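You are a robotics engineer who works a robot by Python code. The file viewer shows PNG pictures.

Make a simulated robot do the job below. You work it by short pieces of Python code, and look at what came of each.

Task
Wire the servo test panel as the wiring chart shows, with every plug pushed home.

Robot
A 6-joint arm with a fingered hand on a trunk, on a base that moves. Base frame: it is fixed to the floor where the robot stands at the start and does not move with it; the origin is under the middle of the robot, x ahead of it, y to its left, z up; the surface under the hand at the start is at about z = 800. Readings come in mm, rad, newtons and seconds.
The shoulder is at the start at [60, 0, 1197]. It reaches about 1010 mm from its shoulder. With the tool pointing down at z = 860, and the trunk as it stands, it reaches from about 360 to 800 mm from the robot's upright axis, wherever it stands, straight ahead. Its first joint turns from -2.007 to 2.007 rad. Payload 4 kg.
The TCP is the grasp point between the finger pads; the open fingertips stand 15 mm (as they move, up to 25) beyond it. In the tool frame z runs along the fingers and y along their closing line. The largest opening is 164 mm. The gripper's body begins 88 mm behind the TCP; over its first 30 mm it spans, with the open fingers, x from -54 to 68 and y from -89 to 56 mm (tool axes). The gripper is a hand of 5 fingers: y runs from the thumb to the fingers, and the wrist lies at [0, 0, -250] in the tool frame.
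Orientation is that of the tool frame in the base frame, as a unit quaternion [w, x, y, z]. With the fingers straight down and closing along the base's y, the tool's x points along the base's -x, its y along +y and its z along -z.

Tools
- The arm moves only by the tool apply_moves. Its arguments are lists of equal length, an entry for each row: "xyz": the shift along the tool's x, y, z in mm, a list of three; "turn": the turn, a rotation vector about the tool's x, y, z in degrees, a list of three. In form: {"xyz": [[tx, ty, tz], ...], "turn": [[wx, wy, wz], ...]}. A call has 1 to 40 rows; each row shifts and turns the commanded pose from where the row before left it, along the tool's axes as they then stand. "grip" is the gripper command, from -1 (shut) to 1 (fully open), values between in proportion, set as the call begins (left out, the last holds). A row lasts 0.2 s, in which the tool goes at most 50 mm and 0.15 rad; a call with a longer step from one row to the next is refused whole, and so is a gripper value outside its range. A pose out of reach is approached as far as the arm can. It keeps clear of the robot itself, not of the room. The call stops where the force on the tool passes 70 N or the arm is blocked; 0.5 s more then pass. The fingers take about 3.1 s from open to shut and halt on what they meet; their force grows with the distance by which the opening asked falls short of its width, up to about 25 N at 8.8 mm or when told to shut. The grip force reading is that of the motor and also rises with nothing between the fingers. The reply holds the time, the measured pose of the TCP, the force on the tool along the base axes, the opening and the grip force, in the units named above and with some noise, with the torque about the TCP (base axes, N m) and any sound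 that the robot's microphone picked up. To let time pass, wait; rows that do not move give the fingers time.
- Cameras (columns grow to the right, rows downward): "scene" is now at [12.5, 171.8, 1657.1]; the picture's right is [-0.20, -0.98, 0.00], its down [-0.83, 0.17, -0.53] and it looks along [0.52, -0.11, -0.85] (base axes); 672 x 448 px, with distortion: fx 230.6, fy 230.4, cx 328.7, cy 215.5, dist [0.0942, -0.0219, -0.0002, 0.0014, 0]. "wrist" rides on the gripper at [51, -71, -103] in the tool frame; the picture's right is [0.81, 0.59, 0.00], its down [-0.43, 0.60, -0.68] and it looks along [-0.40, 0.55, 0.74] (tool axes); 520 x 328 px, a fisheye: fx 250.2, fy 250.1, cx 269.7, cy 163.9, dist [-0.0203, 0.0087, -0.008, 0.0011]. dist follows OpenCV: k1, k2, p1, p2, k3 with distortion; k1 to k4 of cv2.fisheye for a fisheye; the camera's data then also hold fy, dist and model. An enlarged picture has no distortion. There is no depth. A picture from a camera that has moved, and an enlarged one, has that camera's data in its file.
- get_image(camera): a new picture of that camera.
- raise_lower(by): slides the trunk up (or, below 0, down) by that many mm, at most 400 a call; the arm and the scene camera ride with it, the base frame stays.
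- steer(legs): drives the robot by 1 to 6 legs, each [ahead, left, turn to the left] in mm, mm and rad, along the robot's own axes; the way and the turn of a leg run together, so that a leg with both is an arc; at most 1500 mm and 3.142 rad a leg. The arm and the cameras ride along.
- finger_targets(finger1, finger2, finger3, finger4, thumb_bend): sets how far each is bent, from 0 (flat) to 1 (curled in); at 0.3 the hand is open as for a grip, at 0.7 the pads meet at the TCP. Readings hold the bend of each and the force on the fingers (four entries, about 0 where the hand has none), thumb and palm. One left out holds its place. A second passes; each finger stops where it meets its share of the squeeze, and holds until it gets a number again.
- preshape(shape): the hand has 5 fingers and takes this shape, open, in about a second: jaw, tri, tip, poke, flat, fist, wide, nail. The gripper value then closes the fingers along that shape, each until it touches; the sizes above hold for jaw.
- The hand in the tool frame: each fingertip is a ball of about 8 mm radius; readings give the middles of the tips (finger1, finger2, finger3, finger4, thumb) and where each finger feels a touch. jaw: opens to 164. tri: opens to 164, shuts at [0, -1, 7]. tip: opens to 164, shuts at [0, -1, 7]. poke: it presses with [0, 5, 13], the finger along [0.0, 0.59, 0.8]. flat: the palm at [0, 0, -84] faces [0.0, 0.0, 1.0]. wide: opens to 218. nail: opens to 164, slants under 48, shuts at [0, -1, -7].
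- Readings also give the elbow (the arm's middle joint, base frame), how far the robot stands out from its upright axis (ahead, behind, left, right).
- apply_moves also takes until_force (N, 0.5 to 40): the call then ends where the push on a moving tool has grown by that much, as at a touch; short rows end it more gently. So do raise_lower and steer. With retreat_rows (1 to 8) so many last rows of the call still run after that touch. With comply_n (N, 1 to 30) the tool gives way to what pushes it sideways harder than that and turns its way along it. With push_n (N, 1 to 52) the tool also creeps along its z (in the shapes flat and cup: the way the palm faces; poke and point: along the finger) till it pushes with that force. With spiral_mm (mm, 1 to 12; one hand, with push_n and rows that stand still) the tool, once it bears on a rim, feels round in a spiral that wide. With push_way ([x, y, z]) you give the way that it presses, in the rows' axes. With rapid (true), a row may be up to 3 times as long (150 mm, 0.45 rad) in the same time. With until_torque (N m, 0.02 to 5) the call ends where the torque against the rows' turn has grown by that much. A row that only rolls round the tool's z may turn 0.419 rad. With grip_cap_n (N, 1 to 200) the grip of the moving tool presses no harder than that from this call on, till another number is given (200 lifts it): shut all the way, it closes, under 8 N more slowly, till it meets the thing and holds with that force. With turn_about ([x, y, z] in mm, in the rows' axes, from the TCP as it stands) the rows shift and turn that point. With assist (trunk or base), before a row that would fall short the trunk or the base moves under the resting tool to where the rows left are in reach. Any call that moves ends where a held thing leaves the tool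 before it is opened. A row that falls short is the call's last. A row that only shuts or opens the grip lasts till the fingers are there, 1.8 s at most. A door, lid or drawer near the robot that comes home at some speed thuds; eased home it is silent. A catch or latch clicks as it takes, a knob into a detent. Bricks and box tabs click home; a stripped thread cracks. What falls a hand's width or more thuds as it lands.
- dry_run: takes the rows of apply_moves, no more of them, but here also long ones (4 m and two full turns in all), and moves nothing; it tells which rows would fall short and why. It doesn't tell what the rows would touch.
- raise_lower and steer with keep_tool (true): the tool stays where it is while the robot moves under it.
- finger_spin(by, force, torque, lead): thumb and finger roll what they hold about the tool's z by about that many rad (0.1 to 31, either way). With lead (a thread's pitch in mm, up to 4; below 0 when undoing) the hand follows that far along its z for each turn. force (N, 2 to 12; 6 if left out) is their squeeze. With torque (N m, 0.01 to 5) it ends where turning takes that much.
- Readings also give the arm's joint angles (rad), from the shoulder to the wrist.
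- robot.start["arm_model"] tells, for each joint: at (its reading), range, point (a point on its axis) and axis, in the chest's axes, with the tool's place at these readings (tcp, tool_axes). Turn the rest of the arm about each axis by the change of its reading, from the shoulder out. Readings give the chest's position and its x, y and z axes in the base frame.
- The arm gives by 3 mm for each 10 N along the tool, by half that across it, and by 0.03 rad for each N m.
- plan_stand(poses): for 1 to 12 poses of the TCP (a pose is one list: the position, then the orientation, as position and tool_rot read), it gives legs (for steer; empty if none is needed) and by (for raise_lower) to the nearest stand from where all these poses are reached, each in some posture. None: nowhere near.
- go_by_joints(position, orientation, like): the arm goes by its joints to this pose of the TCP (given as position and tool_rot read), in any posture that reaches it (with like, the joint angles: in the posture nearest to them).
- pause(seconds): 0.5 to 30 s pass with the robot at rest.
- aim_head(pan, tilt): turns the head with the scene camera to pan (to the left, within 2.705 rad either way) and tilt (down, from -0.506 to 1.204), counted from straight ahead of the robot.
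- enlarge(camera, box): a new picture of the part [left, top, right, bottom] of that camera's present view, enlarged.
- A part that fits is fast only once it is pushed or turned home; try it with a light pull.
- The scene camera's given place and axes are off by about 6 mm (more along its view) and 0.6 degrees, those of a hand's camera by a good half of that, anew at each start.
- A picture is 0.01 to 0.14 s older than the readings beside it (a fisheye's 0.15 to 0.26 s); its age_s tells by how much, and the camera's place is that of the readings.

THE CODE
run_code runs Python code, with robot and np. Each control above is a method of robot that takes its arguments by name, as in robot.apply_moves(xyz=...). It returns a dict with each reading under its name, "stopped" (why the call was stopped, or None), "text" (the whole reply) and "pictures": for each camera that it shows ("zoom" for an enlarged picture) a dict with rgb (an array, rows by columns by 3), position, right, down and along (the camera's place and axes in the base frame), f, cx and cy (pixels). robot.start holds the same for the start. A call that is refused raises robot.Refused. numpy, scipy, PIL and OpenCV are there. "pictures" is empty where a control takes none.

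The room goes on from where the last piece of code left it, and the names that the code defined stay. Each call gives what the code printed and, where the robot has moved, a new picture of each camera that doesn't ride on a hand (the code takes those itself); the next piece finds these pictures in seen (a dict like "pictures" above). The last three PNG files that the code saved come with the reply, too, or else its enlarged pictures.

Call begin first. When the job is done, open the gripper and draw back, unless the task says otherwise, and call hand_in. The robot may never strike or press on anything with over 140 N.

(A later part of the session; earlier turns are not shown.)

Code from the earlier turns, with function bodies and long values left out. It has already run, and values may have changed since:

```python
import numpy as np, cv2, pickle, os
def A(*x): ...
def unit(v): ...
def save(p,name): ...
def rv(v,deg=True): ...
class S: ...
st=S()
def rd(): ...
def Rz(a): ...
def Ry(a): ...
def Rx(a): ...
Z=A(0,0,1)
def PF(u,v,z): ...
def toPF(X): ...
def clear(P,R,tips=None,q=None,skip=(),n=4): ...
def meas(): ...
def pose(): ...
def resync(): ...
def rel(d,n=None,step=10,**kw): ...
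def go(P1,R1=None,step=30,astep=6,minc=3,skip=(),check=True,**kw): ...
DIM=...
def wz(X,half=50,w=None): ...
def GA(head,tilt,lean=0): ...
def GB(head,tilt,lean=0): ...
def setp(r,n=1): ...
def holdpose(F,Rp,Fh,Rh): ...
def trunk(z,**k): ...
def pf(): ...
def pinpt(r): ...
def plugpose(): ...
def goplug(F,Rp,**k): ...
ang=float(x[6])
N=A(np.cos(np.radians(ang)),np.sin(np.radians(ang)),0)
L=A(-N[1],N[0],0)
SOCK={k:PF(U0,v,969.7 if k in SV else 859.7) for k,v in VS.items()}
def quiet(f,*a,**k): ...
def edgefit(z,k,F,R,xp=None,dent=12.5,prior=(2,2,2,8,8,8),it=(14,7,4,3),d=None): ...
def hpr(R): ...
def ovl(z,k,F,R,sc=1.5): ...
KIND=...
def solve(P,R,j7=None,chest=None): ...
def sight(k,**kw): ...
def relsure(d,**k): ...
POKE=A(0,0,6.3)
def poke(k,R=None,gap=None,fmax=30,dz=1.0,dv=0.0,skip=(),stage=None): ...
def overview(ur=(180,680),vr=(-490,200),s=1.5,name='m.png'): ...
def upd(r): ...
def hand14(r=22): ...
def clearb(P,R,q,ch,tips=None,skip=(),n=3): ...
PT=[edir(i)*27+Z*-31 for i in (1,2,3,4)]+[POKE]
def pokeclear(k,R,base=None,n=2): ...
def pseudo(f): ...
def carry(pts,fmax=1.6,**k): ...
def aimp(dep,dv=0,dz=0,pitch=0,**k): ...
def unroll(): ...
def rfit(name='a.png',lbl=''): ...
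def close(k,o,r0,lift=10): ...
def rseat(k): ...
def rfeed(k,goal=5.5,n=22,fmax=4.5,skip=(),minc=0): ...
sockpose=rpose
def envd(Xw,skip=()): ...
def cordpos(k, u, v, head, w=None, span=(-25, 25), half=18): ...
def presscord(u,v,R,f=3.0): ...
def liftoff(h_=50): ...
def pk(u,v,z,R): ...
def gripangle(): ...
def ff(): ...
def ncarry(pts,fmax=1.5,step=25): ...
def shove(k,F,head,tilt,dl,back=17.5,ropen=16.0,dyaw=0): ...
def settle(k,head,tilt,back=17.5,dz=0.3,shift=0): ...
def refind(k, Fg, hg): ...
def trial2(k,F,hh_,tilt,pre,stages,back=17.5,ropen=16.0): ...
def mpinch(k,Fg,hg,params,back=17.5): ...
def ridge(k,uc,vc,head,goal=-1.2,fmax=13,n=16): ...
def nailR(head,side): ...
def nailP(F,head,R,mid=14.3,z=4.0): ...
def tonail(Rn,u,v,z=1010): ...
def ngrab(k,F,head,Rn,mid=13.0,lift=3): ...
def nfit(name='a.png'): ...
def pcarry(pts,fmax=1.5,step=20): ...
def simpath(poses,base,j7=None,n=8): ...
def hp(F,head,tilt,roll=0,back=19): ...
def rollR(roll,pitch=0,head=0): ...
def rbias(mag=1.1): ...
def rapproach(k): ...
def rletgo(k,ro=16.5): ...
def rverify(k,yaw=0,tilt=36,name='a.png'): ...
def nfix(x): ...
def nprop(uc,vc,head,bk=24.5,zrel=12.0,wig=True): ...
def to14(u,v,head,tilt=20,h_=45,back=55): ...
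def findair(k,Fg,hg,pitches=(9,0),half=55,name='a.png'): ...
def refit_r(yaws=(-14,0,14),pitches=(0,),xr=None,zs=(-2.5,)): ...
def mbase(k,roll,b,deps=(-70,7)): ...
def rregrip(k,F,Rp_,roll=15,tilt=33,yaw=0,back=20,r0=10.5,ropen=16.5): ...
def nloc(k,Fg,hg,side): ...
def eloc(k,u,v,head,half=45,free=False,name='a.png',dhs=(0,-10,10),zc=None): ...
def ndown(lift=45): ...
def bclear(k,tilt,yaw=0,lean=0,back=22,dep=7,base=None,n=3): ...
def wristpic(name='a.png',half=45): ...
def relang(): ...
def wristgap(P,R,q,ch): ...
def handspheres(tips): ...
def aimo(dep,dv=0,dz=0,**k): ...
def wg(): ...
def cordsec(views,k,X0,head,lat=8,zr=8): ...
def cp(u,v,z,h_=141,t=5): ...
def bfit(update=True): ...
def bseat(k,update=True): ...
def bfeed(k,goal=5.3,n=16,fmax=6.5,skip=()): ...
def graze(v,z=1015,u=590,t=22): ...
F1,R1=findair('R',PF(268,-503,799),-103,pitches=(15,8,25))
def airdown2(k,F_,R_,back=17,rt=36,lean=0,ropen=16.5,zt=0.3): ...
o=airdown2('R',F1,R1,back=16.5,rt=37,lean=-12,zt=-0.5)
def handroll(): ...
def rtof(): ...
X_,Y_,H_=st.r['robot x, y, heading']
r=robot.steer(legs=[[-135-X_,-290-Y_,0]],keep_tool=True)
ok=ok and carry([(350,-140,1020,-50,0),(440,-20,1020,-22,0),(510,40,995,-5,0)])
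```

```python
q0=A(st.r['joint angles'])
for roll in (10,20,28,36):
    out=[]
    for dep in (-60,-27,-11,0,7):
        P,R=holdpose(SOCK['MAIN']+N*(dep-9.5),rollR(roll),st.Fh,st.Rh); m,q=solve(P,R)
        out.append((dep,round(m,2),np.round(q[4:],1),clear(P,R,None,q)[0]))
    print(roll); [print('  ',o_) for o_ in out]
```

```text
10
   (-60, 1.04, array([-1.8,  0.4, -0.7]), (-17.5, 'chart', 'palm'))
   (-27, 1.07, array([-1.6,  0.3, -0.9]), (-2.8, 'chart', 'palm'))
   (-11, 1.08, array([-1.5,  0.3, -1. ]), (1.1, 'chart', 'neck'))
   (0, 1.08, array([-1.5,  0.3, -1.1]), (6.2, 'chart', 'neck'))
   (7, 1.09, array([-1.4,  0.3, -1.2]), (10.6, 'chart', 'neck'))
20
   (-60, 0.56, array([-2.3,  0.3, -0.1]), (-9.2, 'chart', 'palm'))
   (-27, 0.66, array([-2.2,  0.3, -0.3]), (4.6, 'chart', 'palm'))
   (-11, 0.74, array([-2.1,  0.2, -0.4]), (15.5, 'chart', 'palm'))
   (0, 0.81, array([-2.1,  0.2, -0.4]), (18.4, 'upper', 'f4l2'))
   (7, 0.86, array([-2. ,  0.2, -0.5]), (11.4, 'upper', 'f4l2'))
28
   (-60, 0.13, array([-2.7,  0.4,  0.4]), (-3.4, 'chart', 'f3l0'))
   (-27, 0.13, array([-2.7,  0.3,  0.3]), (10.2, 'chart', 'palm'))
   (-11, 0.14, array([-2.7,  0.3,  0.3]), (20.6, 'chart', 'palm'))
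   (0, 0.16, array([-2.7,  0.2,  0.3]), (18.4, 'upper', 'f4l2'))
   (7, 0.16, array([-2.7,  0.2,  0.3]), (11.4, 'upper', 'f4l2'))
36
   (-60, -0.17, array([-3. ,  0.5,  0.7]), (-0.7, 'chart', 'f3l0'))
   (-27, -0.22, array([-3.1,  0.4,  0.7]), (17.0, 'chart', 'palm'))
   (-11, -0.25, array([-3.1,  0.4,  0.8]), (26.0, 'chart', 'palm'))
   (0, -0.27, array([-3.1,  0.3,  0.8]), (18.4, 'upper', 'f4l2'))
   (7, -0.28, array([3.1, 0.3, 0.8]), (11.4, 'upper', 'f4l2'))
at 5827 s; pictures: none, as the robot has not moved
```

```python
for b in ([-135,-380,1335],[-135,-380,1200]):
    P,R=holdpose(SOCK['MAIN']-N*9.5,rollR(21),st.Fh,st.Rh); m,q=solve(P,R,chest=A(b)); print(b,round(m,2),np.round(q,2))
r=robot.steer(legs=[[0,-90,0]],keep_tool=True); upd(r); rd(); resync(); trunk(1230,keep_tool=True)
quiet(goplug,PF(545,70,980),rollR(21),step=8,astep=4); rd(); rfit(None); print(handroll())
st.sk='MAIN'; st.T=SOCK['MAIN'].copy(); sight('MAIN')
aimp(-45,-40,0,step=8); rd(); sight('MAIN')
aimp(-27,-15,0,step=6); rd(); sight('MAIN'); rfit(None); print(clear(*pose())[:2])
dv,dz=rbias(); print(dv,dz)
aimp(-11,dv,dz,step=5); rd(); sight('MAIN'); rfit(None); print(clear(*pose())[:2],st.r['joint angles'])
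aimp(-3,dv,dz,step=4,minc=0); rd(); gap,t,e,f=rseat('MAIN'); print(gap,t,e,f,pf())
save(ovl(st.z,st.k,*plugpose()),'a.png')
```

```text
[-135, -380, 1335] 0.83 [-0.82  1.38  0.    0.86 -1.24  0.28 -1.18]
[-135, -380, 1200] 1.0 [-0.82  1.1   0.    1.04 -0.94  0.33 -1.5 ]
trunk None [-139.2, -376.7, 1230.4]
 plug [545.1  69.9 979.9] [ 0.5 -0.1] rel [17.6  0.9 -0.8] n 157 (6.1, 6.0) x 11.5 -11.8
20.1
sight [ 0.35 -0.14 -0.08] rms 0.02 MAIN AUX
sight [ 0.43 -0.44 -0.18] rms 0.05 MAIN AUX
sight [ 0.77 -0.64  0.49] rms 0.03 MAIN AUX
 plug [589.5 126.9 969.4] [-0.  -0.1] rel [17.6  0.9 -0.8] n 148 (6.0, 5.9) x 11.5 -11.8
[(16.0, 'chart', 'palm'), (44.9, 'upper', 'f4l2')]
0.697002029433527 -0.7771391565970537
sight [ 1.18 -0.92 -0.05] rms 0.01 MAIN AUX
 plug [605.4 142.4 969.4] [0.  0.1] rel [17.6  0.9 -0.8] n 150 (5.9, 5.9) x 11.5 -11.8
[(15.6, 'chart', 'palm'), (29.0, 'upper', 'f4l2')] [-0.822, 1.126, 0.0, 1.061, -1.075, 0.312, -1.351]
12.446524413086257 [-2.95  0.63 -0.35] [-0.07 -0.03 -0.  ] [-0.03  0.1  -0.17] (6.0, 6.0)
at 5843 s; pictures: scene, a.png
```

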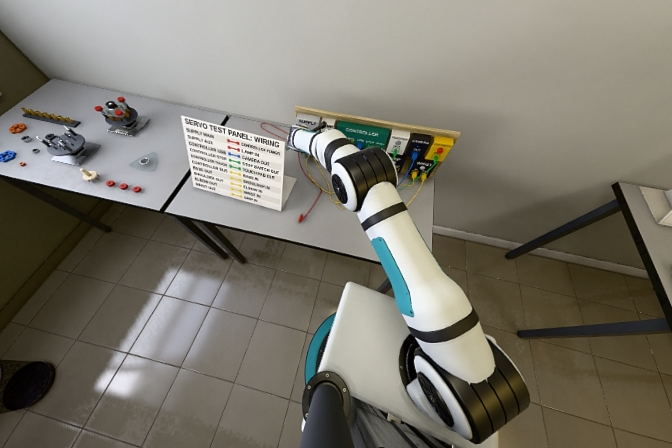

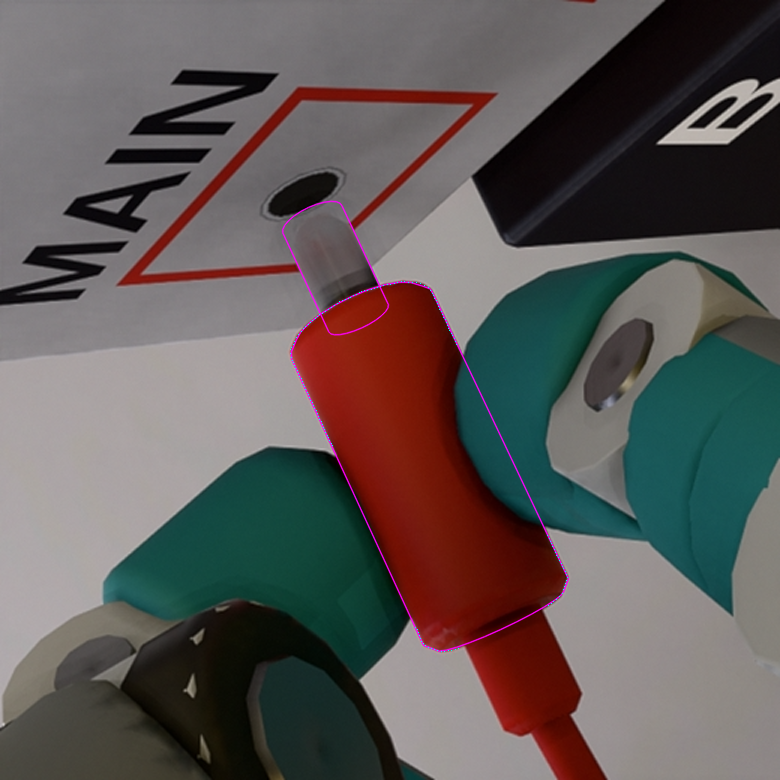

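```python
out=rfeed('MAIN',goal=2.5,fmax=5.0,minc=2.0)
```

```text
gap 10.9 tip[-1.4  0.6 -0.3] hp[-0.1 -0.1] rel[17.6  0.9 -0.8] n149 F[ 0.2 -0.1  0.2] (6.0, 5.9) 
gap 9.5 tip[ 0.   0.6 -0.3] hp[-0.1 -0.1] rel[17.6  0.9 -0.8] n150 F[-0.1 -0.2 -0. ] (5.9, 5.9) 
gap 9.0 tip[ 0.5  1.1 -0.6] hp[1.1 0.3] rel[17.5  0.9 -0.9] n151 F[-0.8  0.2 -0. ] (5.7, 6.1) 
gap 8.5 tip[ 1.   1.5 -1.1] hp[1.3 1.1] rel[17.3  0.9 -0.6] n149 F[-0.8  0.1  0. ] (5.7, 6.0) 
gap 8.2 tip[ 1.3  1.1 -1.6] hp[-0.4  1.1] rel[17.7  0.6 -0.6] n149 F[-1.  -0.3 -0.3] (6.0, 5.7) 
gap 7.9 tip[ 1.6  0.9 -1.5] hp[-0.3  0.3] rel[17.5  0.5 -0.6] n149 F[-2.1 -0.1 -0.1] (6.0, 5.8) 
gap 7.4 tip[ 2.1  0.9 -1.3] hp[-0.2 -0.6] rel[17.4  0.5 -0.6] n150 F[-2.5 -0.2 -0.2] (6.0, 6.0) 
gap 7.5 tip[ 2.   0.6 -1.4] hp[-0.9 -0.5] rel[16.9  0.4 -0.3] n146 F[-3.5  0.2  0.2] (6.2, 6.0) 
gap 6.8 tip[ 2.7  1.1 -1.1] hp[ 0.5 -0.8] rel[16.8  0.4 -0.3] n148 F[-3.  0. -0.] (6.0, 6.3) 
gap 6.6 tip[ 2.9  1.  -1.8] hp[-0.2  0.7] rel[17.   0.6 -0.8] n145 F[-3.8 -0.1  0. ] (6.4, 6.1) 
gap 6.1 tip[ 3.4  0.7 -1.7] hp[-1.  -0.2] rel[16.7  0.7 -1. ] n146 F[-4.3 -0.2  0.4] (6.4, 6.2) 
gap 5.2 tip[ 4.3  0.9 -1.5] hp[-0.1 -0.7] rel[16.5  0.7 -1.1] n146 F[-4.3  0.   0.3] (6.4, 6.3) 
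gap 4.8 tip[ 4.7  0.6 -1.3] hp[-0.7 -0.9] rel[16.5  0.4 -0.8] n144 F[-5.2 -0.1 -0.2] (6.6, 6.4) 
force
at 5858 s; pictures: scene, a.png
```

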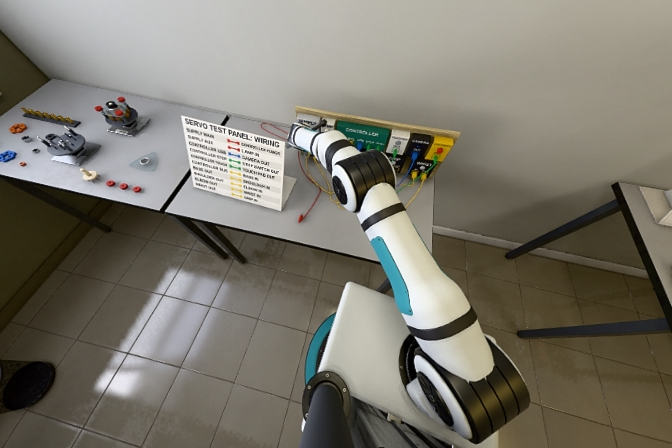

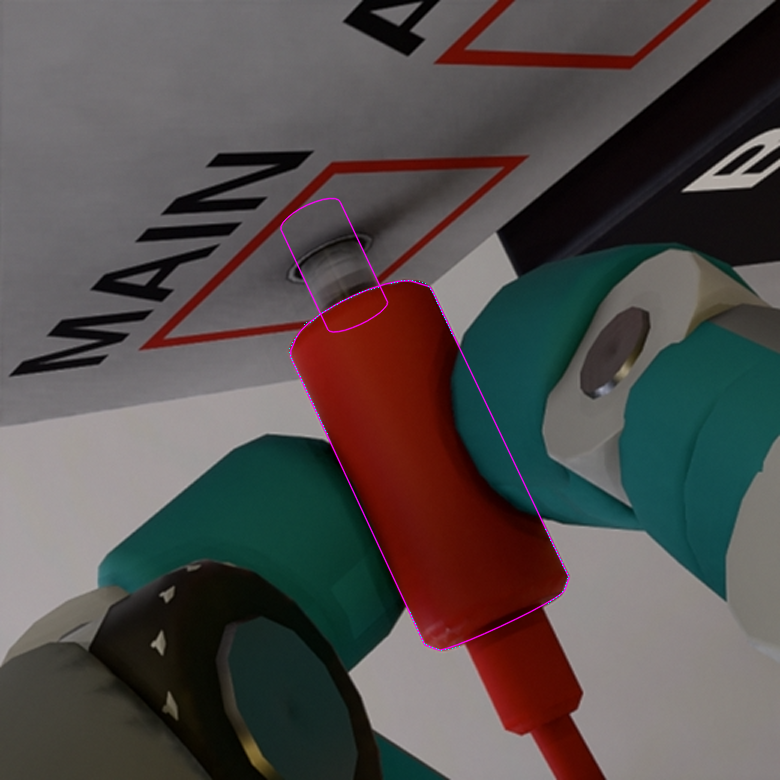

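```python
relsure(-N*1.0,n=2,filt=0); setp(9.2); rd(); print(pf(),gripangle())
st.snd=False
out=rfeed('MAIN',goal=0.6,fmax=8.5,minc=1.5,n=12); print(st.snd)
```

```text
(6.4, 6.8) [28.0, -22.0]
gap 5.1 tip[ 4.3  0.1 -1.3] hp[5.9 1.1] rel[12.4  1.4 -2.5] n145 F[-2.9  1.2 -0.4] (6.3, 7.6) 
slip
False
at 5862 s; pictures: scene, a.png
```

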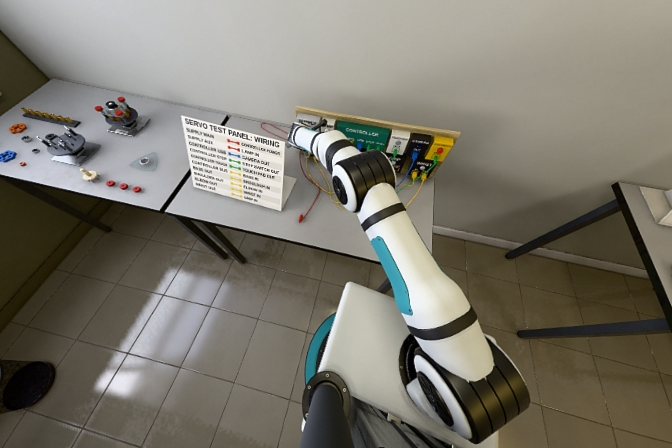

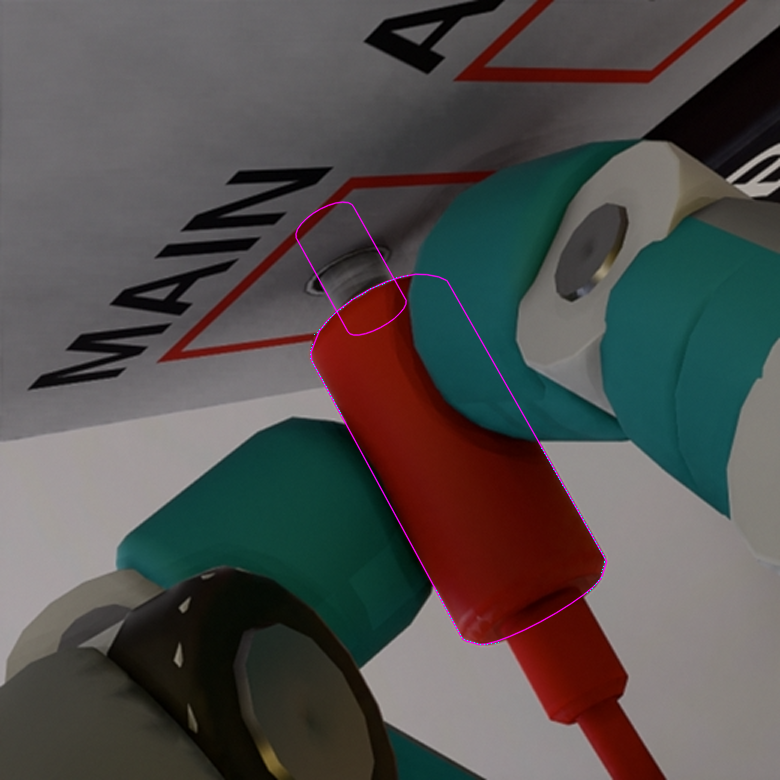

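```python
print(clear(*meas())[:2],st.r['fingertips'][0],st.r['fingertips'][3])
out=rfeed('MAIN',goal=3.5,fmax=5.0,minc=0.5,n=3); print(gripangle())
```

```text
[(4.3, 'upper', 'f1l2'), (24.4, 'chart', 'neck')] [13.2, -9.9, 8.4] [-8.8, -2.7, 6.8]
gap 5.0 tip[ 4.5  3.2 -3.9] hp[4.  2.1] rel[11.3  3.3 -5.4] n110 F[-1.8 -0.2  0. ] (4.7, 4.1) 
slip
[-11.0, -37.0]
at 5863 s; pictures: scene, a.png
```

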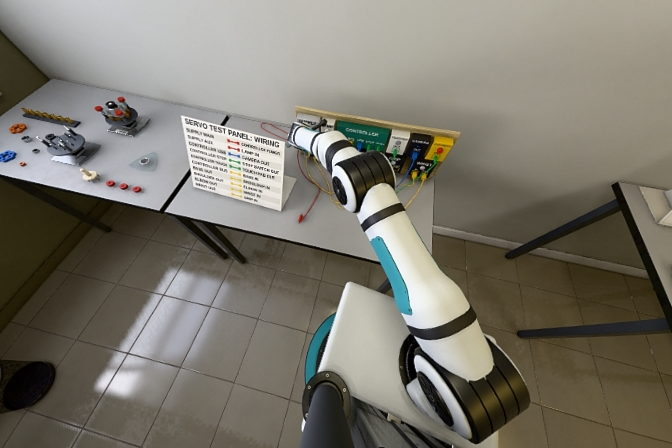

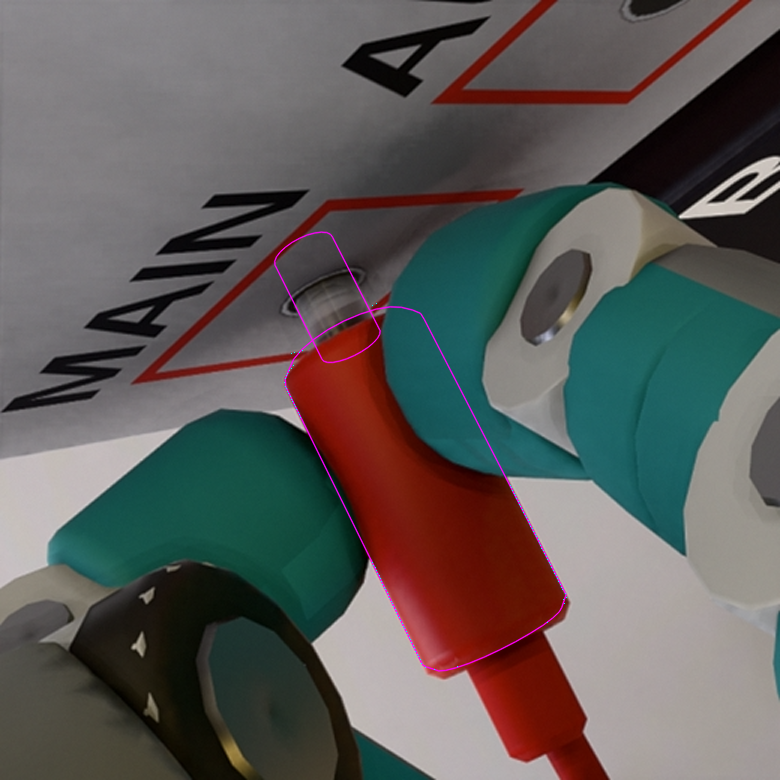

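```python
setp(17); rd(); print(pf())
zz=wz(st.T-N*15,55); save(zz['rgb'],'b.png')
robot.pause(seconds=1.0); rd()
F_,Rp_,im=sockpose('MAIN',5.0); save(im,'a.png'); st.gap=float((st.T-F_)@N)
```

```text
(0.1, 0.0)
in socket [-5.5  0.9 -1.9] [ 0.4 -3.7] 283 0.028
at 5867 s; pictures: scene, b.png, a.png
```

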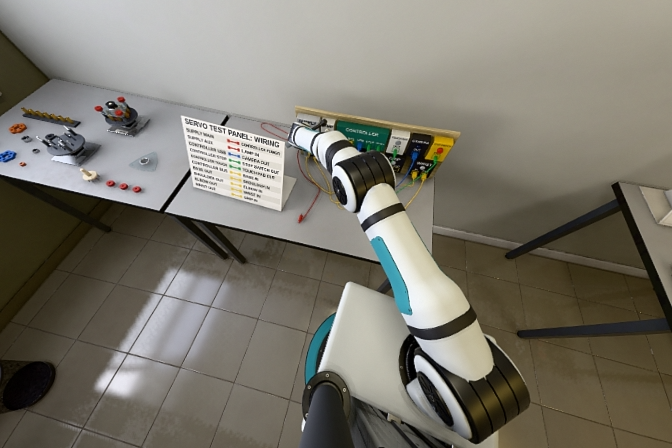

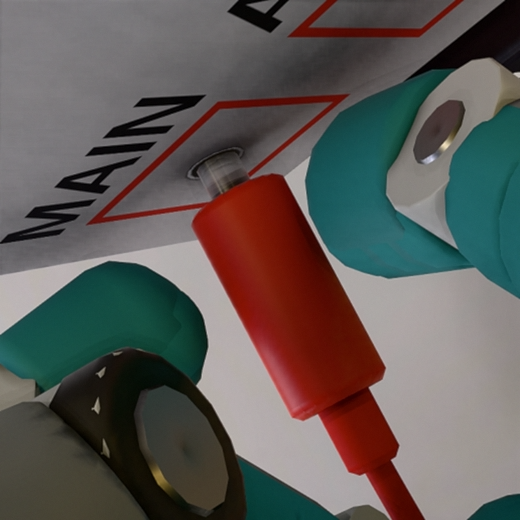

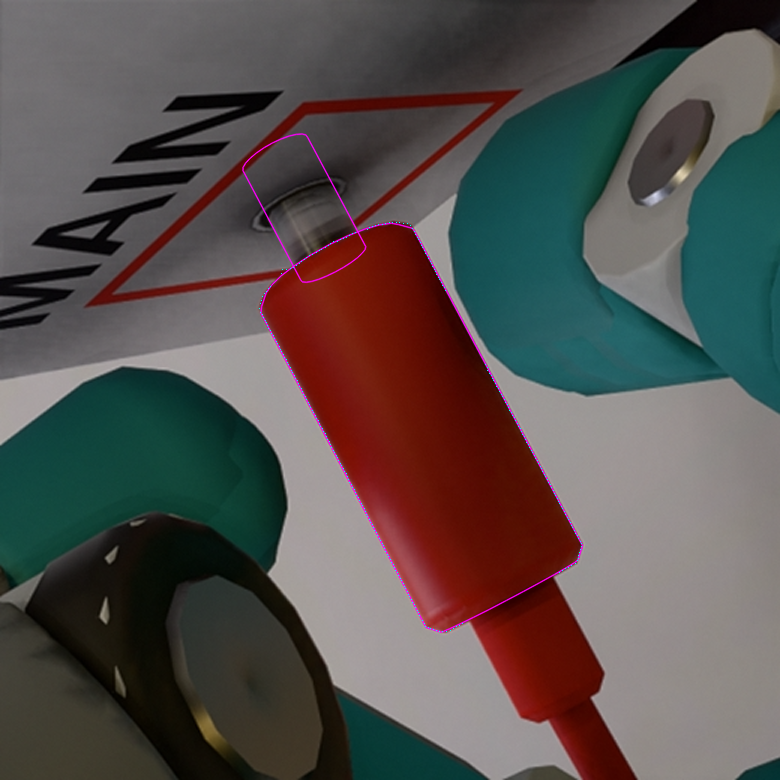

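```python
rregrip('MAIN',F_,Rp_,roll=21,tilt=43,yaw=0,back=20,r0=10.0)
```

```text
fit [-5.1  1.7 -1. ] [-0.7 -4.9] 217 (0.0, 0.0)
gap 4.8 [ 4.6  0.7 -1. ] [-5.  -9.1] [20.5  1.6 -1.9] 154 [-1.5 -1.5  1.2] (6.5, 5.6) [2.0, -21.0]
at 5872 s; pictures: scene, a.png
```

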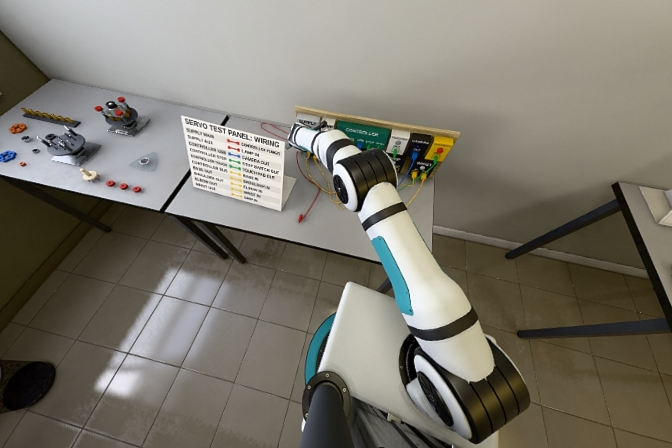

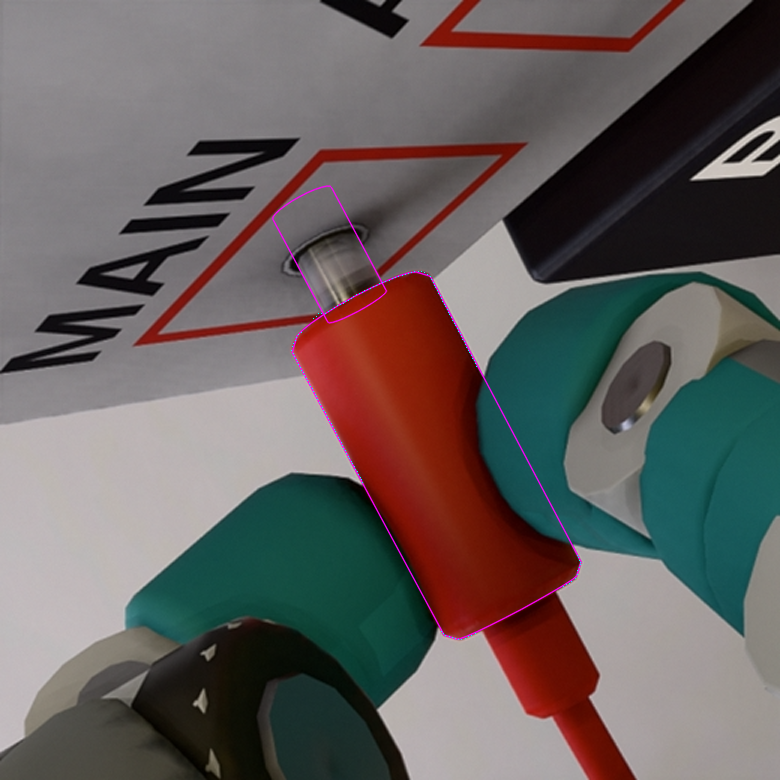

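```python
def rstraight(k,n=4,adv=0.0):
    for i in range(n):
        gap,t,e,f=rseat(k); print('gap %.1f'%gap,np.round(e[:2],1),np.round(st.rel,1),np.round(f,1),pf())
        if max(abs(e[0]),abs(e[1]))<1.5 or min(pf())<1.5: break
        lev=st.rel[0]+DIM[st.k]['Lm']-0.5*max(t[0],0)
        quiet(rel,N*adv+L*np.clip(np.radians(e[0])*lev*0.8,-1.5,1.5)+Z*np.clip(-np.radians(e[1])*lev*0.8,-1.8,1.8),n=2,filt=0); rd()
rstraight('MAIN'); print(gripangle())
st.snd=False
out=rfeed('MAIN',goal=2.5,fmax=7.0,minc=1.5,n=12); print(st.snd,gripangle())
```

```text
gap 4.7 [-5.1 -9.1] [20.5  1.7 -2. ] [-1.5 -1.5  1.2] (6.5, 5.6)
gap 5.5 [-4.1 -7.2] [20.2  1.6 -2.2] [-2.6  0.3 -0.8] (5.5, 5.5)
gap 5.7 [ 0.  -3.5] [20.1  1.6 -2.3] [-2.7  0.4 -0.4] (5.4, 5.6)
gap 5.7 [ 0.4 -1.3] [19.7  2.2 -2.8] [-2.2  0.4 -0.9] (5.4, 5.2)
[-1.0, -34.0]
gap 5.9 tip[ 3.6  0.9 -1.1] hp[-0.1 -0.9] rel[19.5  1.9 -2.6] n145 F[-3.9  0.1 -0.8] (5.7, 5.4) 
gap 5.6 tip[ 3.9  1.4 -1.3] hp[ 0.6 -0.9] rel[18.9  1.7 -2.9] n144 F[-4.   0.3 -0.6] (5.4, 5.5) 
gap 5.2 tip[ 4.3  1.5 -0.9] hp[ 0.6 -1.3] rel[18.4  1.6 -2.9] n141 F[-4.4 -0.3 -0.3] (5.9, 5.6) 
gap 5.2 tip[ 4.3  1.1 -1.4] hp[-1. -1.] rel[17.4  1.9 -3.5] n144 F[-4.8 -0.3  0.4] (5.8, 5.3) 
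gap 5.1 tip[ 4.4  1.1 -0.7] hp[-0.5 -2.2] rel[16.5  2.  -3.7] n141 F[-4.8 -0.   0.9] (5.6, 5.5) 
slip
False [-4.0, -36.0]
at 5882 s; pictures: scene, a.png
```

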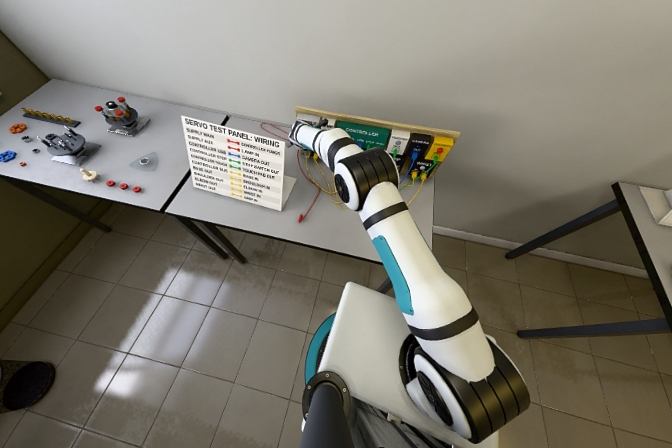

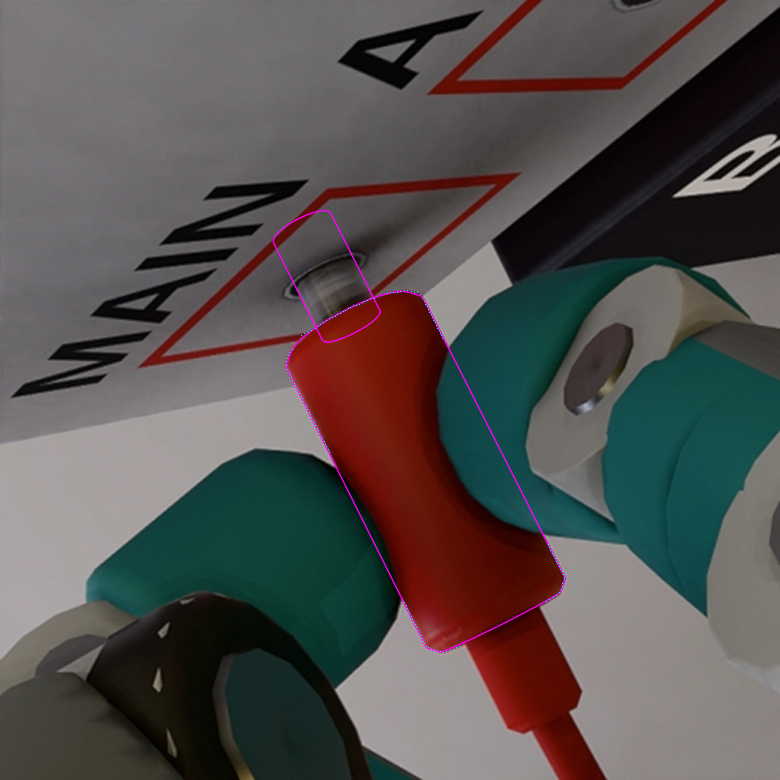

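```python
def runload(ro=17):
    for i in range(3):
        f=toPF(st.r['mean force'])
        if f[0]>-1.2: break
        relsure(N*max(f[0]*0.4,-2.0),n=2,filt=0); rd()
    setp(ro); rd(); resync()
def rcenter(k,F_,Rp_,roll,tilt,back=20,yt=0.3,zt=0.0,its=3):
    for it in range(its+1):
        z=wz(F_-Rp_[:,0]*13,55); F1,R1,inf=edgefit(z,KIND[k],F_,Rp_,prior=(2,2,2,0.01,4,4)); P,R=pose()
        e=hpr(R1); R1=Rz(ang+e[0])@Ry(e[1]); F_,Rp_=F1,R1
        Rg=rv(N*roll)@GA(e[0],tilt); tp=st.r['fingertips']
        mid=A([(tp[0][0]+tp[3][0])/2,0,0])*0+pinpt(13.0)
        a=R1[:,0]; y=unit(-R[:,0]-a*(-R[:,0]@a)); Rr=np.stack([a,y,np.cross(a,y)],1)
        d=Rr.T@(F1-(P+R@mid))
        print('pre',np.round(d,1),np.round(e[:2],1),'gap %.1f'%((st.T-F1)@N),inf['n'],pf())
        if it==its or (abs(d[0]-back)<1.0 and abs(d[1]-yt)<0.3 and abs(d[2]-zt)<0.3 and it>0): break
        G=P+R@mid+Rr@A([d[0]-back,d[1]-yt,d[2]-zt])
        quiet(go,G-Rg@mid,Rg,step=3,astep=2,minc=0); rd()
    save(ovl(z,KIND[k],F1,R1),'b.png'); return F1,R1
runload()
F_,Rp_,im=sockpose('MAIN',5.0); st.gap=float((st.T-F_)@N)
o=rcenter('MAIN',F_,Rp_,21,43,back=20,zt=0.2)
```

```text
in socket [-4.2  1.3 -0.7] [-0.3 -0.8] 248 0.038
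pre [17.6  0.4 -6. ] [-0.3 -0.8] gap 4.2 224 (0.1, 0.1)
pre [19.7  0.2 -0.6] [-1.  -1.2] gap 4.5 283 (0.1, 0.1)
pre [20.4  0.7  1.1] [-0.7 -1.3] gap 4.2 261 (0.1, 0.0)
pre [19.7  0.5 -0.3] [-0.6 -1.4] gap 4.5 283 (0.0, 0.0)
at 5889 s; pictures: scene, b.png
```

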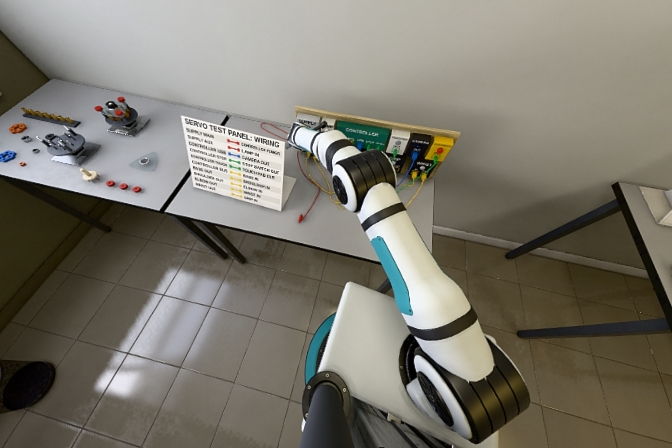

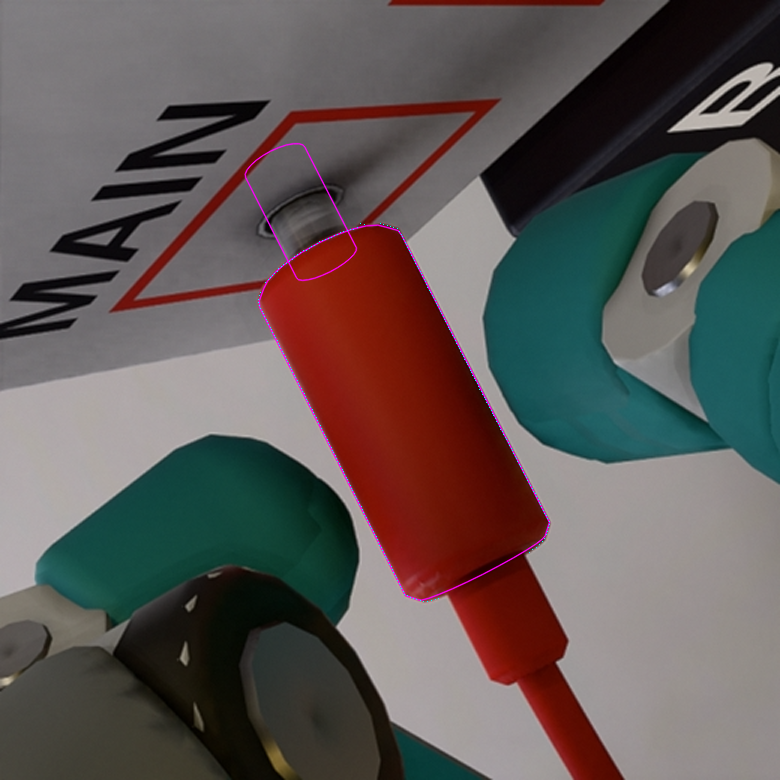

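```python
def rclose(k,o,r0):
    setp(r0); rd(); P,R=pose(); st.k=KIND[k]; st.Rh=R.T@o[1]; st.Fh=R.T@(o[0]-P)
    gap,t,e,f=rseat(k); print('closed gap %.1f'%gap,np.round(t,1),np.round(e[:2],1),np.round(st.rel,1),np.round(f,1),pf(),gripangle(),st.r['fingertips'][0],st.r['fingertips'][3])
    save(ovl(st.z,st.k,*plugpose()),'a.png')
rclose('MAIN',o,8.8)
```

```text
closed gap 4.6 [ 4.9  2.  -0.8] [-1.2 -3.4] [19.6  0.2  0.5] [ 0.3 -0.6 -0.3] (7.5, 7.7) [36.0, -10.0] [12.1, -3.6, 9.1] [-12.3, -2.2, 7.3]
at 5891 s; pictures: scene, a.png
```

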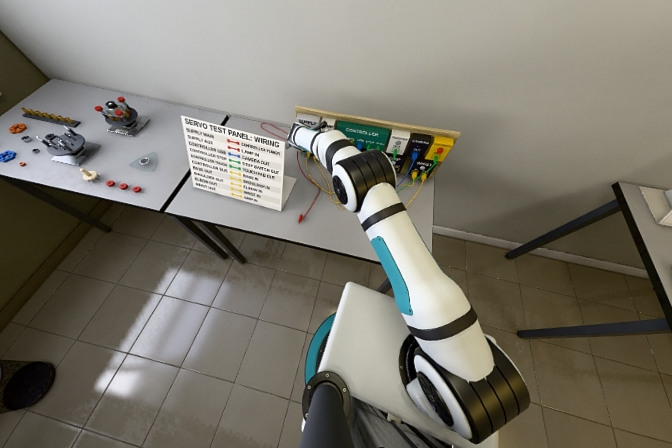

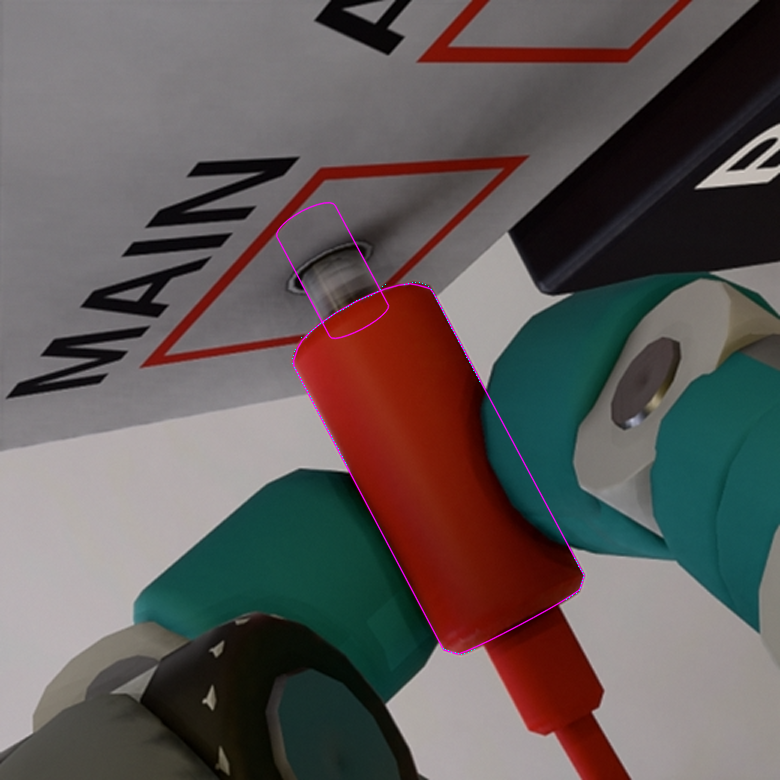

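```python
def rpush(k,n=16,fmax=11,skip=()):
    gap,t,e,f=rseat(k); x0,z0_=st.rel[0],st.rel[2]; st.snd=False; out='steps'
    for i in range(n):
        lev=st.rel[0]+DIM[st.k]['Lm']-0.5*max(t[0],0)
        corr=L*np.clip(np.radians(e[0])*lev*0.5+0.12*f[1],-0.7,0.7)+Z*np.clip(-np.radians(e[1])*lev*0.5+0.1*f[2],-0.7,0.7)
        quiet(rel,N*(1.3 if f[0]>-4 else 1.0)+corr,n=2,filt=0); rd()
        gap,t,e,f=rseat(k); c=clear(*meas(),skip=skip)[0]
        print('gap %.1f hp%s rel%s n%d F%s %s %s'%(gap,np.round(e[:2],1),np.round(st.rel,1),st.inf['n'],np.round(f,1),pf(),c if c[0]<4 else ''))
        if st.snd: out='snap'; break
        if st.rel[0]<x0-3.5 or min(pf())<3 or abs(st.rel[2]-z0_)>2.5 or st.inf['n']<45: out='slip'; break
        if c[0]<1.5: out='near'; break
        if f[0]<-fmax: out='force'; break
    print(out); save(ovl(st.z,st.k,*plugpose()),'a.png'); return out
out=rpush('MAIN')
```

```text
gap 3.9 hp[-1.4 -2.9] rel[19.7  0.6 -0.3] n142 F[-1.2 -0.1 -0.1] (7.8, 7.9) 
gap 3.9 hp[-1.1 -0.8] rel[18.9  0.5  0.9] n144 F[-2.8 -0.1 -0.2] (8.0, 8.1) 
gap 3.8 hp[-1.3 -0.8] rel[18.   0.7  0.7] n142 F[-4.3  0.4 -0.1] (7.9, 8.3) 
gap 3.3 hp[-1.  -1.3] rel[18.1  0.5  1.3] n142 F[-5.3  0.5  0.1] (8.0, 8.4) 
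gap 3.3 hp[-0.1 -1.6] rel[17.4  0.5  0.9] n140 F[-6.1  0.7  0.4] (8.0, 8.8) 
gap 3.3 hp[-0.4 -2.3] rel[17.8  0.1  1. ] n143 F[-7.3 -0.  -0.3] (8.2, 8.8) 
gap 2.9 hp[-0.9 -2.1] rel[17.2 -0.   1.2] n141 F[-7.5  0.9 -0. ] (8.3, 8.6) 
gap 3.1 hp[-1.1 -1.3] rel[16.2  0.6  1.6] n142 F[-7.7  0.3 -0.5] (8.2, 8.4) 
gap 2.4 hp[ 0.3 -0.3] rel[15.8  0.6  1.7] n144 F[-7.4  0.5 -0.8] (8.4, 8.7) 
slip
at 5901 s; pictures: scene, a.png
```

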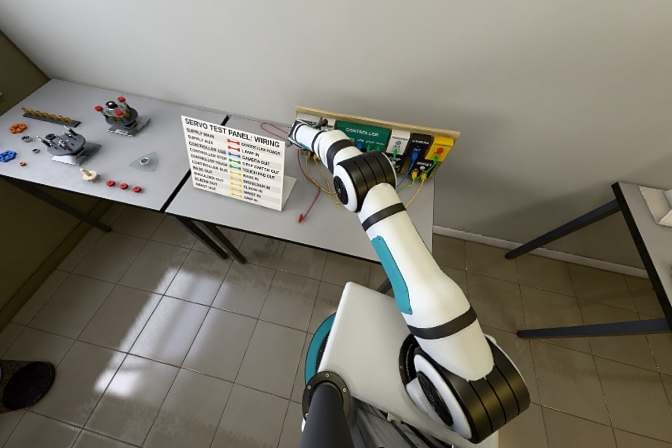

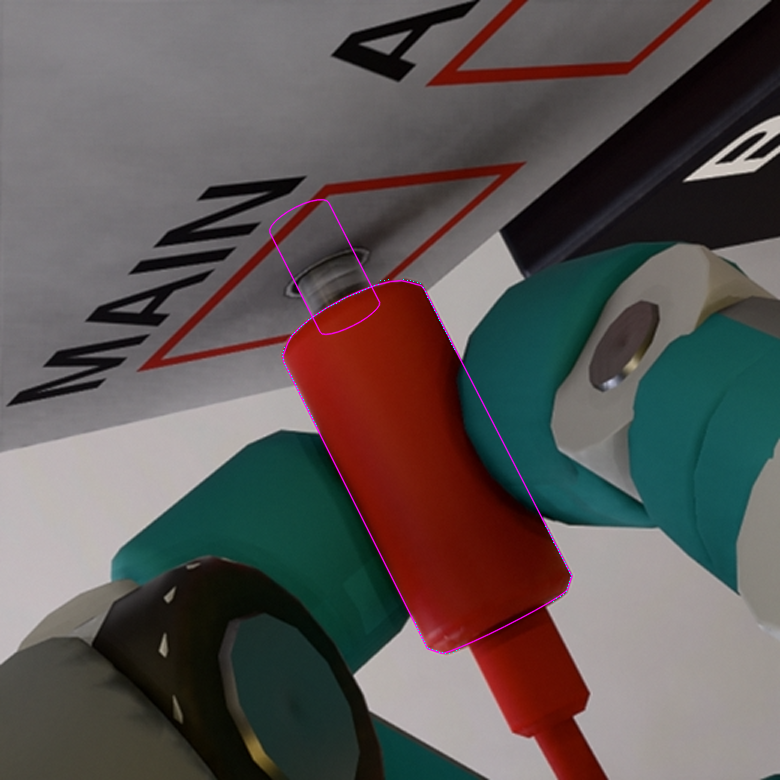

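```python
runload(); 
relsure(-N*12+Z*10-L*4,step=4); rd(); resync(); quiet(sight,'MAIN')
F_,Rp_,im=sockpose('MAIN',4.0); save(im,'a.png'); st.gap=float((st.T-F_)@N)
print(POKE,PT)
for base in (None,[-135,-380,1050]):
  for yaw,t,l in ((0,48,20),(0,48,30),(10,50,15),(10,50,25),(0,42,25),(15,55,20)):
    R=GB(yaw,t,l); out=[]
    for back in (34,48,62):
        P=SOCK['MAIN']-N*back-R@POKE; ch=A(st.r['chest position']) if base is None else A(base,) 
        m,q=solve(P,R,chest=ch); out.append((round(m,2),clearb(P,R,q,ch,PT,('plugMAIN',),2) if q is not None else None))
    print(yaw,t,l,out)
```

```text
in socket [-3.7  0.8 -0.4] [0.6 1. ] 224 0.03
[0.  0.  6.3] [array([ 25.68,  -8.34, -31.  ]), array([ 15.87,  21.84, -31.  ]), array([-15.87,  21.84, -31.  ]), array([-25.68,  -8.34, -31.  ]), array([0. , 0. , 6.3])]
0 48 20 [(1.0, [(-2.7, 'chart', 'cam'), (17.8, 'upper', 'f2l1')]), (0.9, [(-14.8, 'chart', 'cam'), (31.8, 'upper', 'f2l1')]), (0.8, [(-17.1, 'chart', 'cam'), (44.8, 'lamp', 'f3l0')])]
0 48 30 [(0.34, [(-5.6, 'chart', 'cam'), (15.8, 'lamp', 'f3l0')]), (0.23, [(-17.7, 'chart', 'cam'), (27.6, 'lamp', 'f3l0')]), (0.14, [(-14.2, 'chart', 'cam'), (40.5, 'lamp', 'f3l0')])]
10 50 15 [(1.06, [(-3.2, 'chart', 'cam'), (10.4, 'upper', 'f3l0')]), (0.93, [(-15.3, 'chart', 'cam'), (24.4, 'upper', 'f3l0')]), (0.81, [(-16.6, 'chart', 'cam'), (38.4, 'upper', 'f3l0')])]
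10 50 25 [(0.21, [(-5.7, 'chart', 'cam'), (8.7, 'upper', 'f3l0')]), (0.09, [(-17.8, 'chart', 'cam'), (22.7, 'upper', 'f3l0')]), (0.0, [(-14.0, 'chart', 'cam'), (34.0, 'lamp', 'f3l0')])]
0 42 25 [(1.02, [(-7.5, 'chart', 'cam'), (10.6, 'upper', 'f3l0')]), (1.08, [(-19.6, 'chart', 'cam'), (23.4, 'lamp', 'f3l0')]), (1.03, [(-12.3, 'chart', 'cam'), (35.1, 'lamp', 'f3l0')])]
15 55 20 [(0.07, [(-0.5, 'chart', 'cam'), (10.3, 'upper', 'f3l0')]), (0.02, [(-10.6, 'chart', 'cam'), (24.3, 'upper', 'f3l0')]), (-0.02, [(-11.3, 'chart', 'cam'), (38.3, 'upper', 'f3l0')])]
0 48 20 [(0.94, [(-2.7, 'chart', 'cam'), (17.8, 'upper', 'f2l1')]), (0.95, [(-14.8, 'chart', 'cam'), (31.8, 'upper', 'f2l1')]), (0.96, [(-17.1, 'chart', 'cam'), (44.8, 'lamp', 'f3l0')])]
0 48 30 [(1.13, [(-5.6, 'chart', 'cam'), (15.8, 'lamp', 'f3l0')]), (1.12, [(-17.7, 'chart', 'cam'), (27.6, 'lamp', 'f3l0')]), (1.08, [(-14.2, 'chart', 'cam'), (40.5, 'lamp', 'f3l0')])]
10 50 15 [(1.04, [(-3.2, 'chart', 'cam'), (10.4, 'upper', 'f3l0')]), (1.05, [(-15.3, 'chart', 'cam'), (24.4, 'upper', 'f3l0')]), (1.06, [(-16.6, 'chart', 'cam'), (38.4, 'upper', 'f3l0')])]
10 50 25 [(1.14, [(-5.7, 'chart', 'cam'), (8.7, 'upper', 'f3l0')]), (1.1, [(-17.8, 'chart', 'cam'), (22.7, 'upper', 'f3l0')]), (1.07, [(-14.0, 'chart', 'cam'), (34.0, 'lamp', 'f3l0')])]
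0 42 25 [(0.98, [(-7.5, 'chart', 'cam'), (10.6, 'upper', 'f3l0')]), (1.0, [(-19.6, 'chart', 'cam'), (23.4, 'lamp', 'f3l0')]), (1.02, [(-12.3, 'chart', 'cam'), (35.1, 'lamp', 'f3l0')])]
15 55 20 [(1.13, [(-0.5, 'chart', 'cam'), (10.3, 'upper', 'f3l0')]), (1.1, [(-10.6, 'chart', 'cam'), (24.3, 'upper', 'f3l0')]), (1.07, [(-11.3, 'chart', 'cam'), (38.3, 'upper', 'f3l0')])]
at 5908 s; pictures: scene, a.png
```

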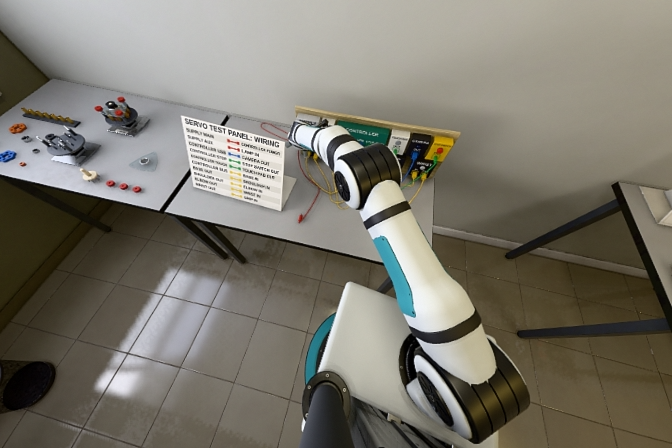

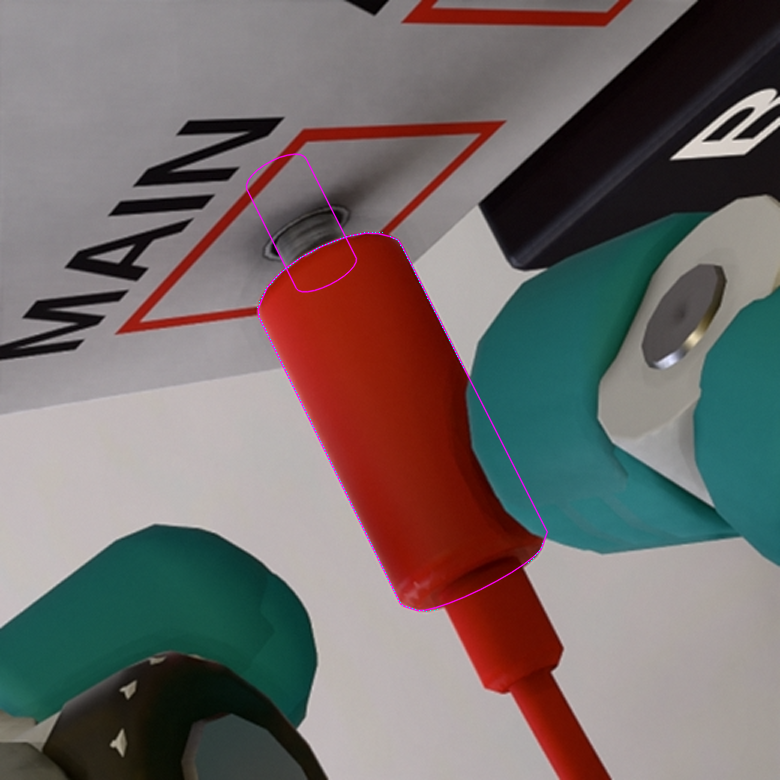

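```python
import time
for f in (poke,GB,GA,clearb,pokeclear,rverify,hand14):
    try:
        print(pseudo(f))
    except Exception as e:
        print(f, e)
print(POKE, PT)
```

```text
  KIND k [] =>kind, gap JNN st .gap J gap =>gap DIM kind [] 'L' [] =>Lb, R JNN GB 0 48 ()2 J R =>R
  SOCK k [] .copy|self ()0 =>T, T N gap, Lb + 7 + * - Z dz * + L dv * + R POKE @ - =>Pc PLUGGED .discard|self k ()1
  stage JNN Pc N 45 * - Z 45 * + J stage =>Ps
  rel N neg 15 * Z 35 * + 12 ('step',) ()2 jgo Ps, R ()2 shape 'poke' ()1 rd ()0
  go Pc N 24 * - Z 7 * + R 12 skip ('step', 'skip') ()4 rd ()0 None st =>sk sight k ()1 =>d
  d JN Pc PF d ()0 + =>Pc
  False st =>snd go Pc N 14 * - R 3 skip ('step', 'skip') ()4 pose ()0 0 [] =>P0
  clear Pc N gap 1 + * + R, skip ('skip',) ()3 0 [] =>c
  c 0 [] 1 bool(<) JF Exception 'poke not clear ' c format_s str2 ()1 raise_va
  lis0 =>log
  range 24 ()1 get_iter for_iter =>i end_for
  quiet rel N 2 * 3 0 ('n', 'filt') ()4 force ()0 =>f meas ()0 unpack_s =>P =>Rm toPF P Rm A st .r 'fingertips' [] 4 [] ()1 @ + st .T - ()1 =>th log .append|self th 0 [] '.0f' format_w ':' f 0 [] neg '.0f' format_w str3 ()1
  st .snd to_bool JT f 0 [] fmax neg bool(<) JT abs f 1 [] ()1 6 bool(>) JT abs f 2 [] ()1 7 bool(>) JT th 0 [] Lb neg 2.5 - bool(>) JT J J
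  st .snd =>ok
  ok to_bool JF quiet rel N 1.0 * 2 0 ('n', 'filt') ()4 force ()0 =>f
  print 'poke' ' ' .join|self log ()1 'end' th f ok to_bool JF 'SNAP' J 'NO SNAP' ()6
  quiet rel N neg 14 * 2.5 0 ('step', 'filt') ()4 quiet rel N neg 25 * Z 12 * + 6 0 ('step', 'filt') ()4 resync ()0 rel N neg 15 * Z 35 * + 12 ('step',) ()2
  ok to_bool JF PLUGGED .add|self k ()1
  ok ret 
  Rz ang head + ()1 Rx lean ()1 @ Ry tilt neg ()1 @ RD @ Rz 90 ()1 @ ret 
  Rz ang head + ()1 Rx lean ()1 @ Ry tilt neg ()1 @ RD @ Rz -90 ()1 @ ret 
  push_exc copy pop_exce reraise
  st .r 'chest position' [] =>old list ch ()1 st .r 'chest position' =>
  clear P, R tips, q skip, n ()6
  old st .r 'chest position' => ret  old st .r 'chest position' => reraise
  base JNN A st .r 'chest position' [] ()1 J A base ()1 =>ch SOCK k [] N DIM KIND k [] [] 'L' [] 6 + * - Z 1 * + R POKE @ - =>P solve P, R ch ('chest',) ()3 unpack_s =>m, q
  round m 2 ()2 clearb P, R q, ch PT 'plug' k + tup1 n ()7 q JNN None tup3 ret  np .round|self q 2 ()2 tup3 ret 
  GA yaw, tilt ()2 =>R SOCK k [] N 75 * - Z 25 * + R pinpt 15 ()1 @ - =>P
  jgo P, R ()2 rd ()0 resync ()0 None st =>sk sight k ()1
  sockpose k 0.0 ()2 unpack_s =>F_, Rp_ =>im save im, name ()2 float st .T F_ - N @ ()1 ret 
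  st .r 'shape' [] 'poke' bool(!=) JF shape 'poke' ()1 rd ()0
  setf 45 45 ('f1', 'f4') ()2 setf 45 45 ('f1', 'f4') ()2 ft 1.0 ('thumb_bend',) ()1 ft 1.0 ('thumb_bend',) ()1 setp 30 ()1 setp r ()1
  st .r 'bend' [] =>b, b 4 [] 0.95 bool(>) JF abs b 1 [] 0.75 - ()1 0.03 bool(<) JF abs b 2 [] 0.75 - ()1 0.03 bool(<) JT  b ()0 raise_va ret None
[0.  0.  6.3] [array([ 25.68,  -8.34, -31.  ]), array([ 15.87,  21.84, -31.  ]), array([-15.87,  21.84, -31.  ]), array([-25.68,  -8.34, -31.  ]), array([0. , 0. , 6.3])]
at 5908 s; pictures: none, as the robot has not moved
```

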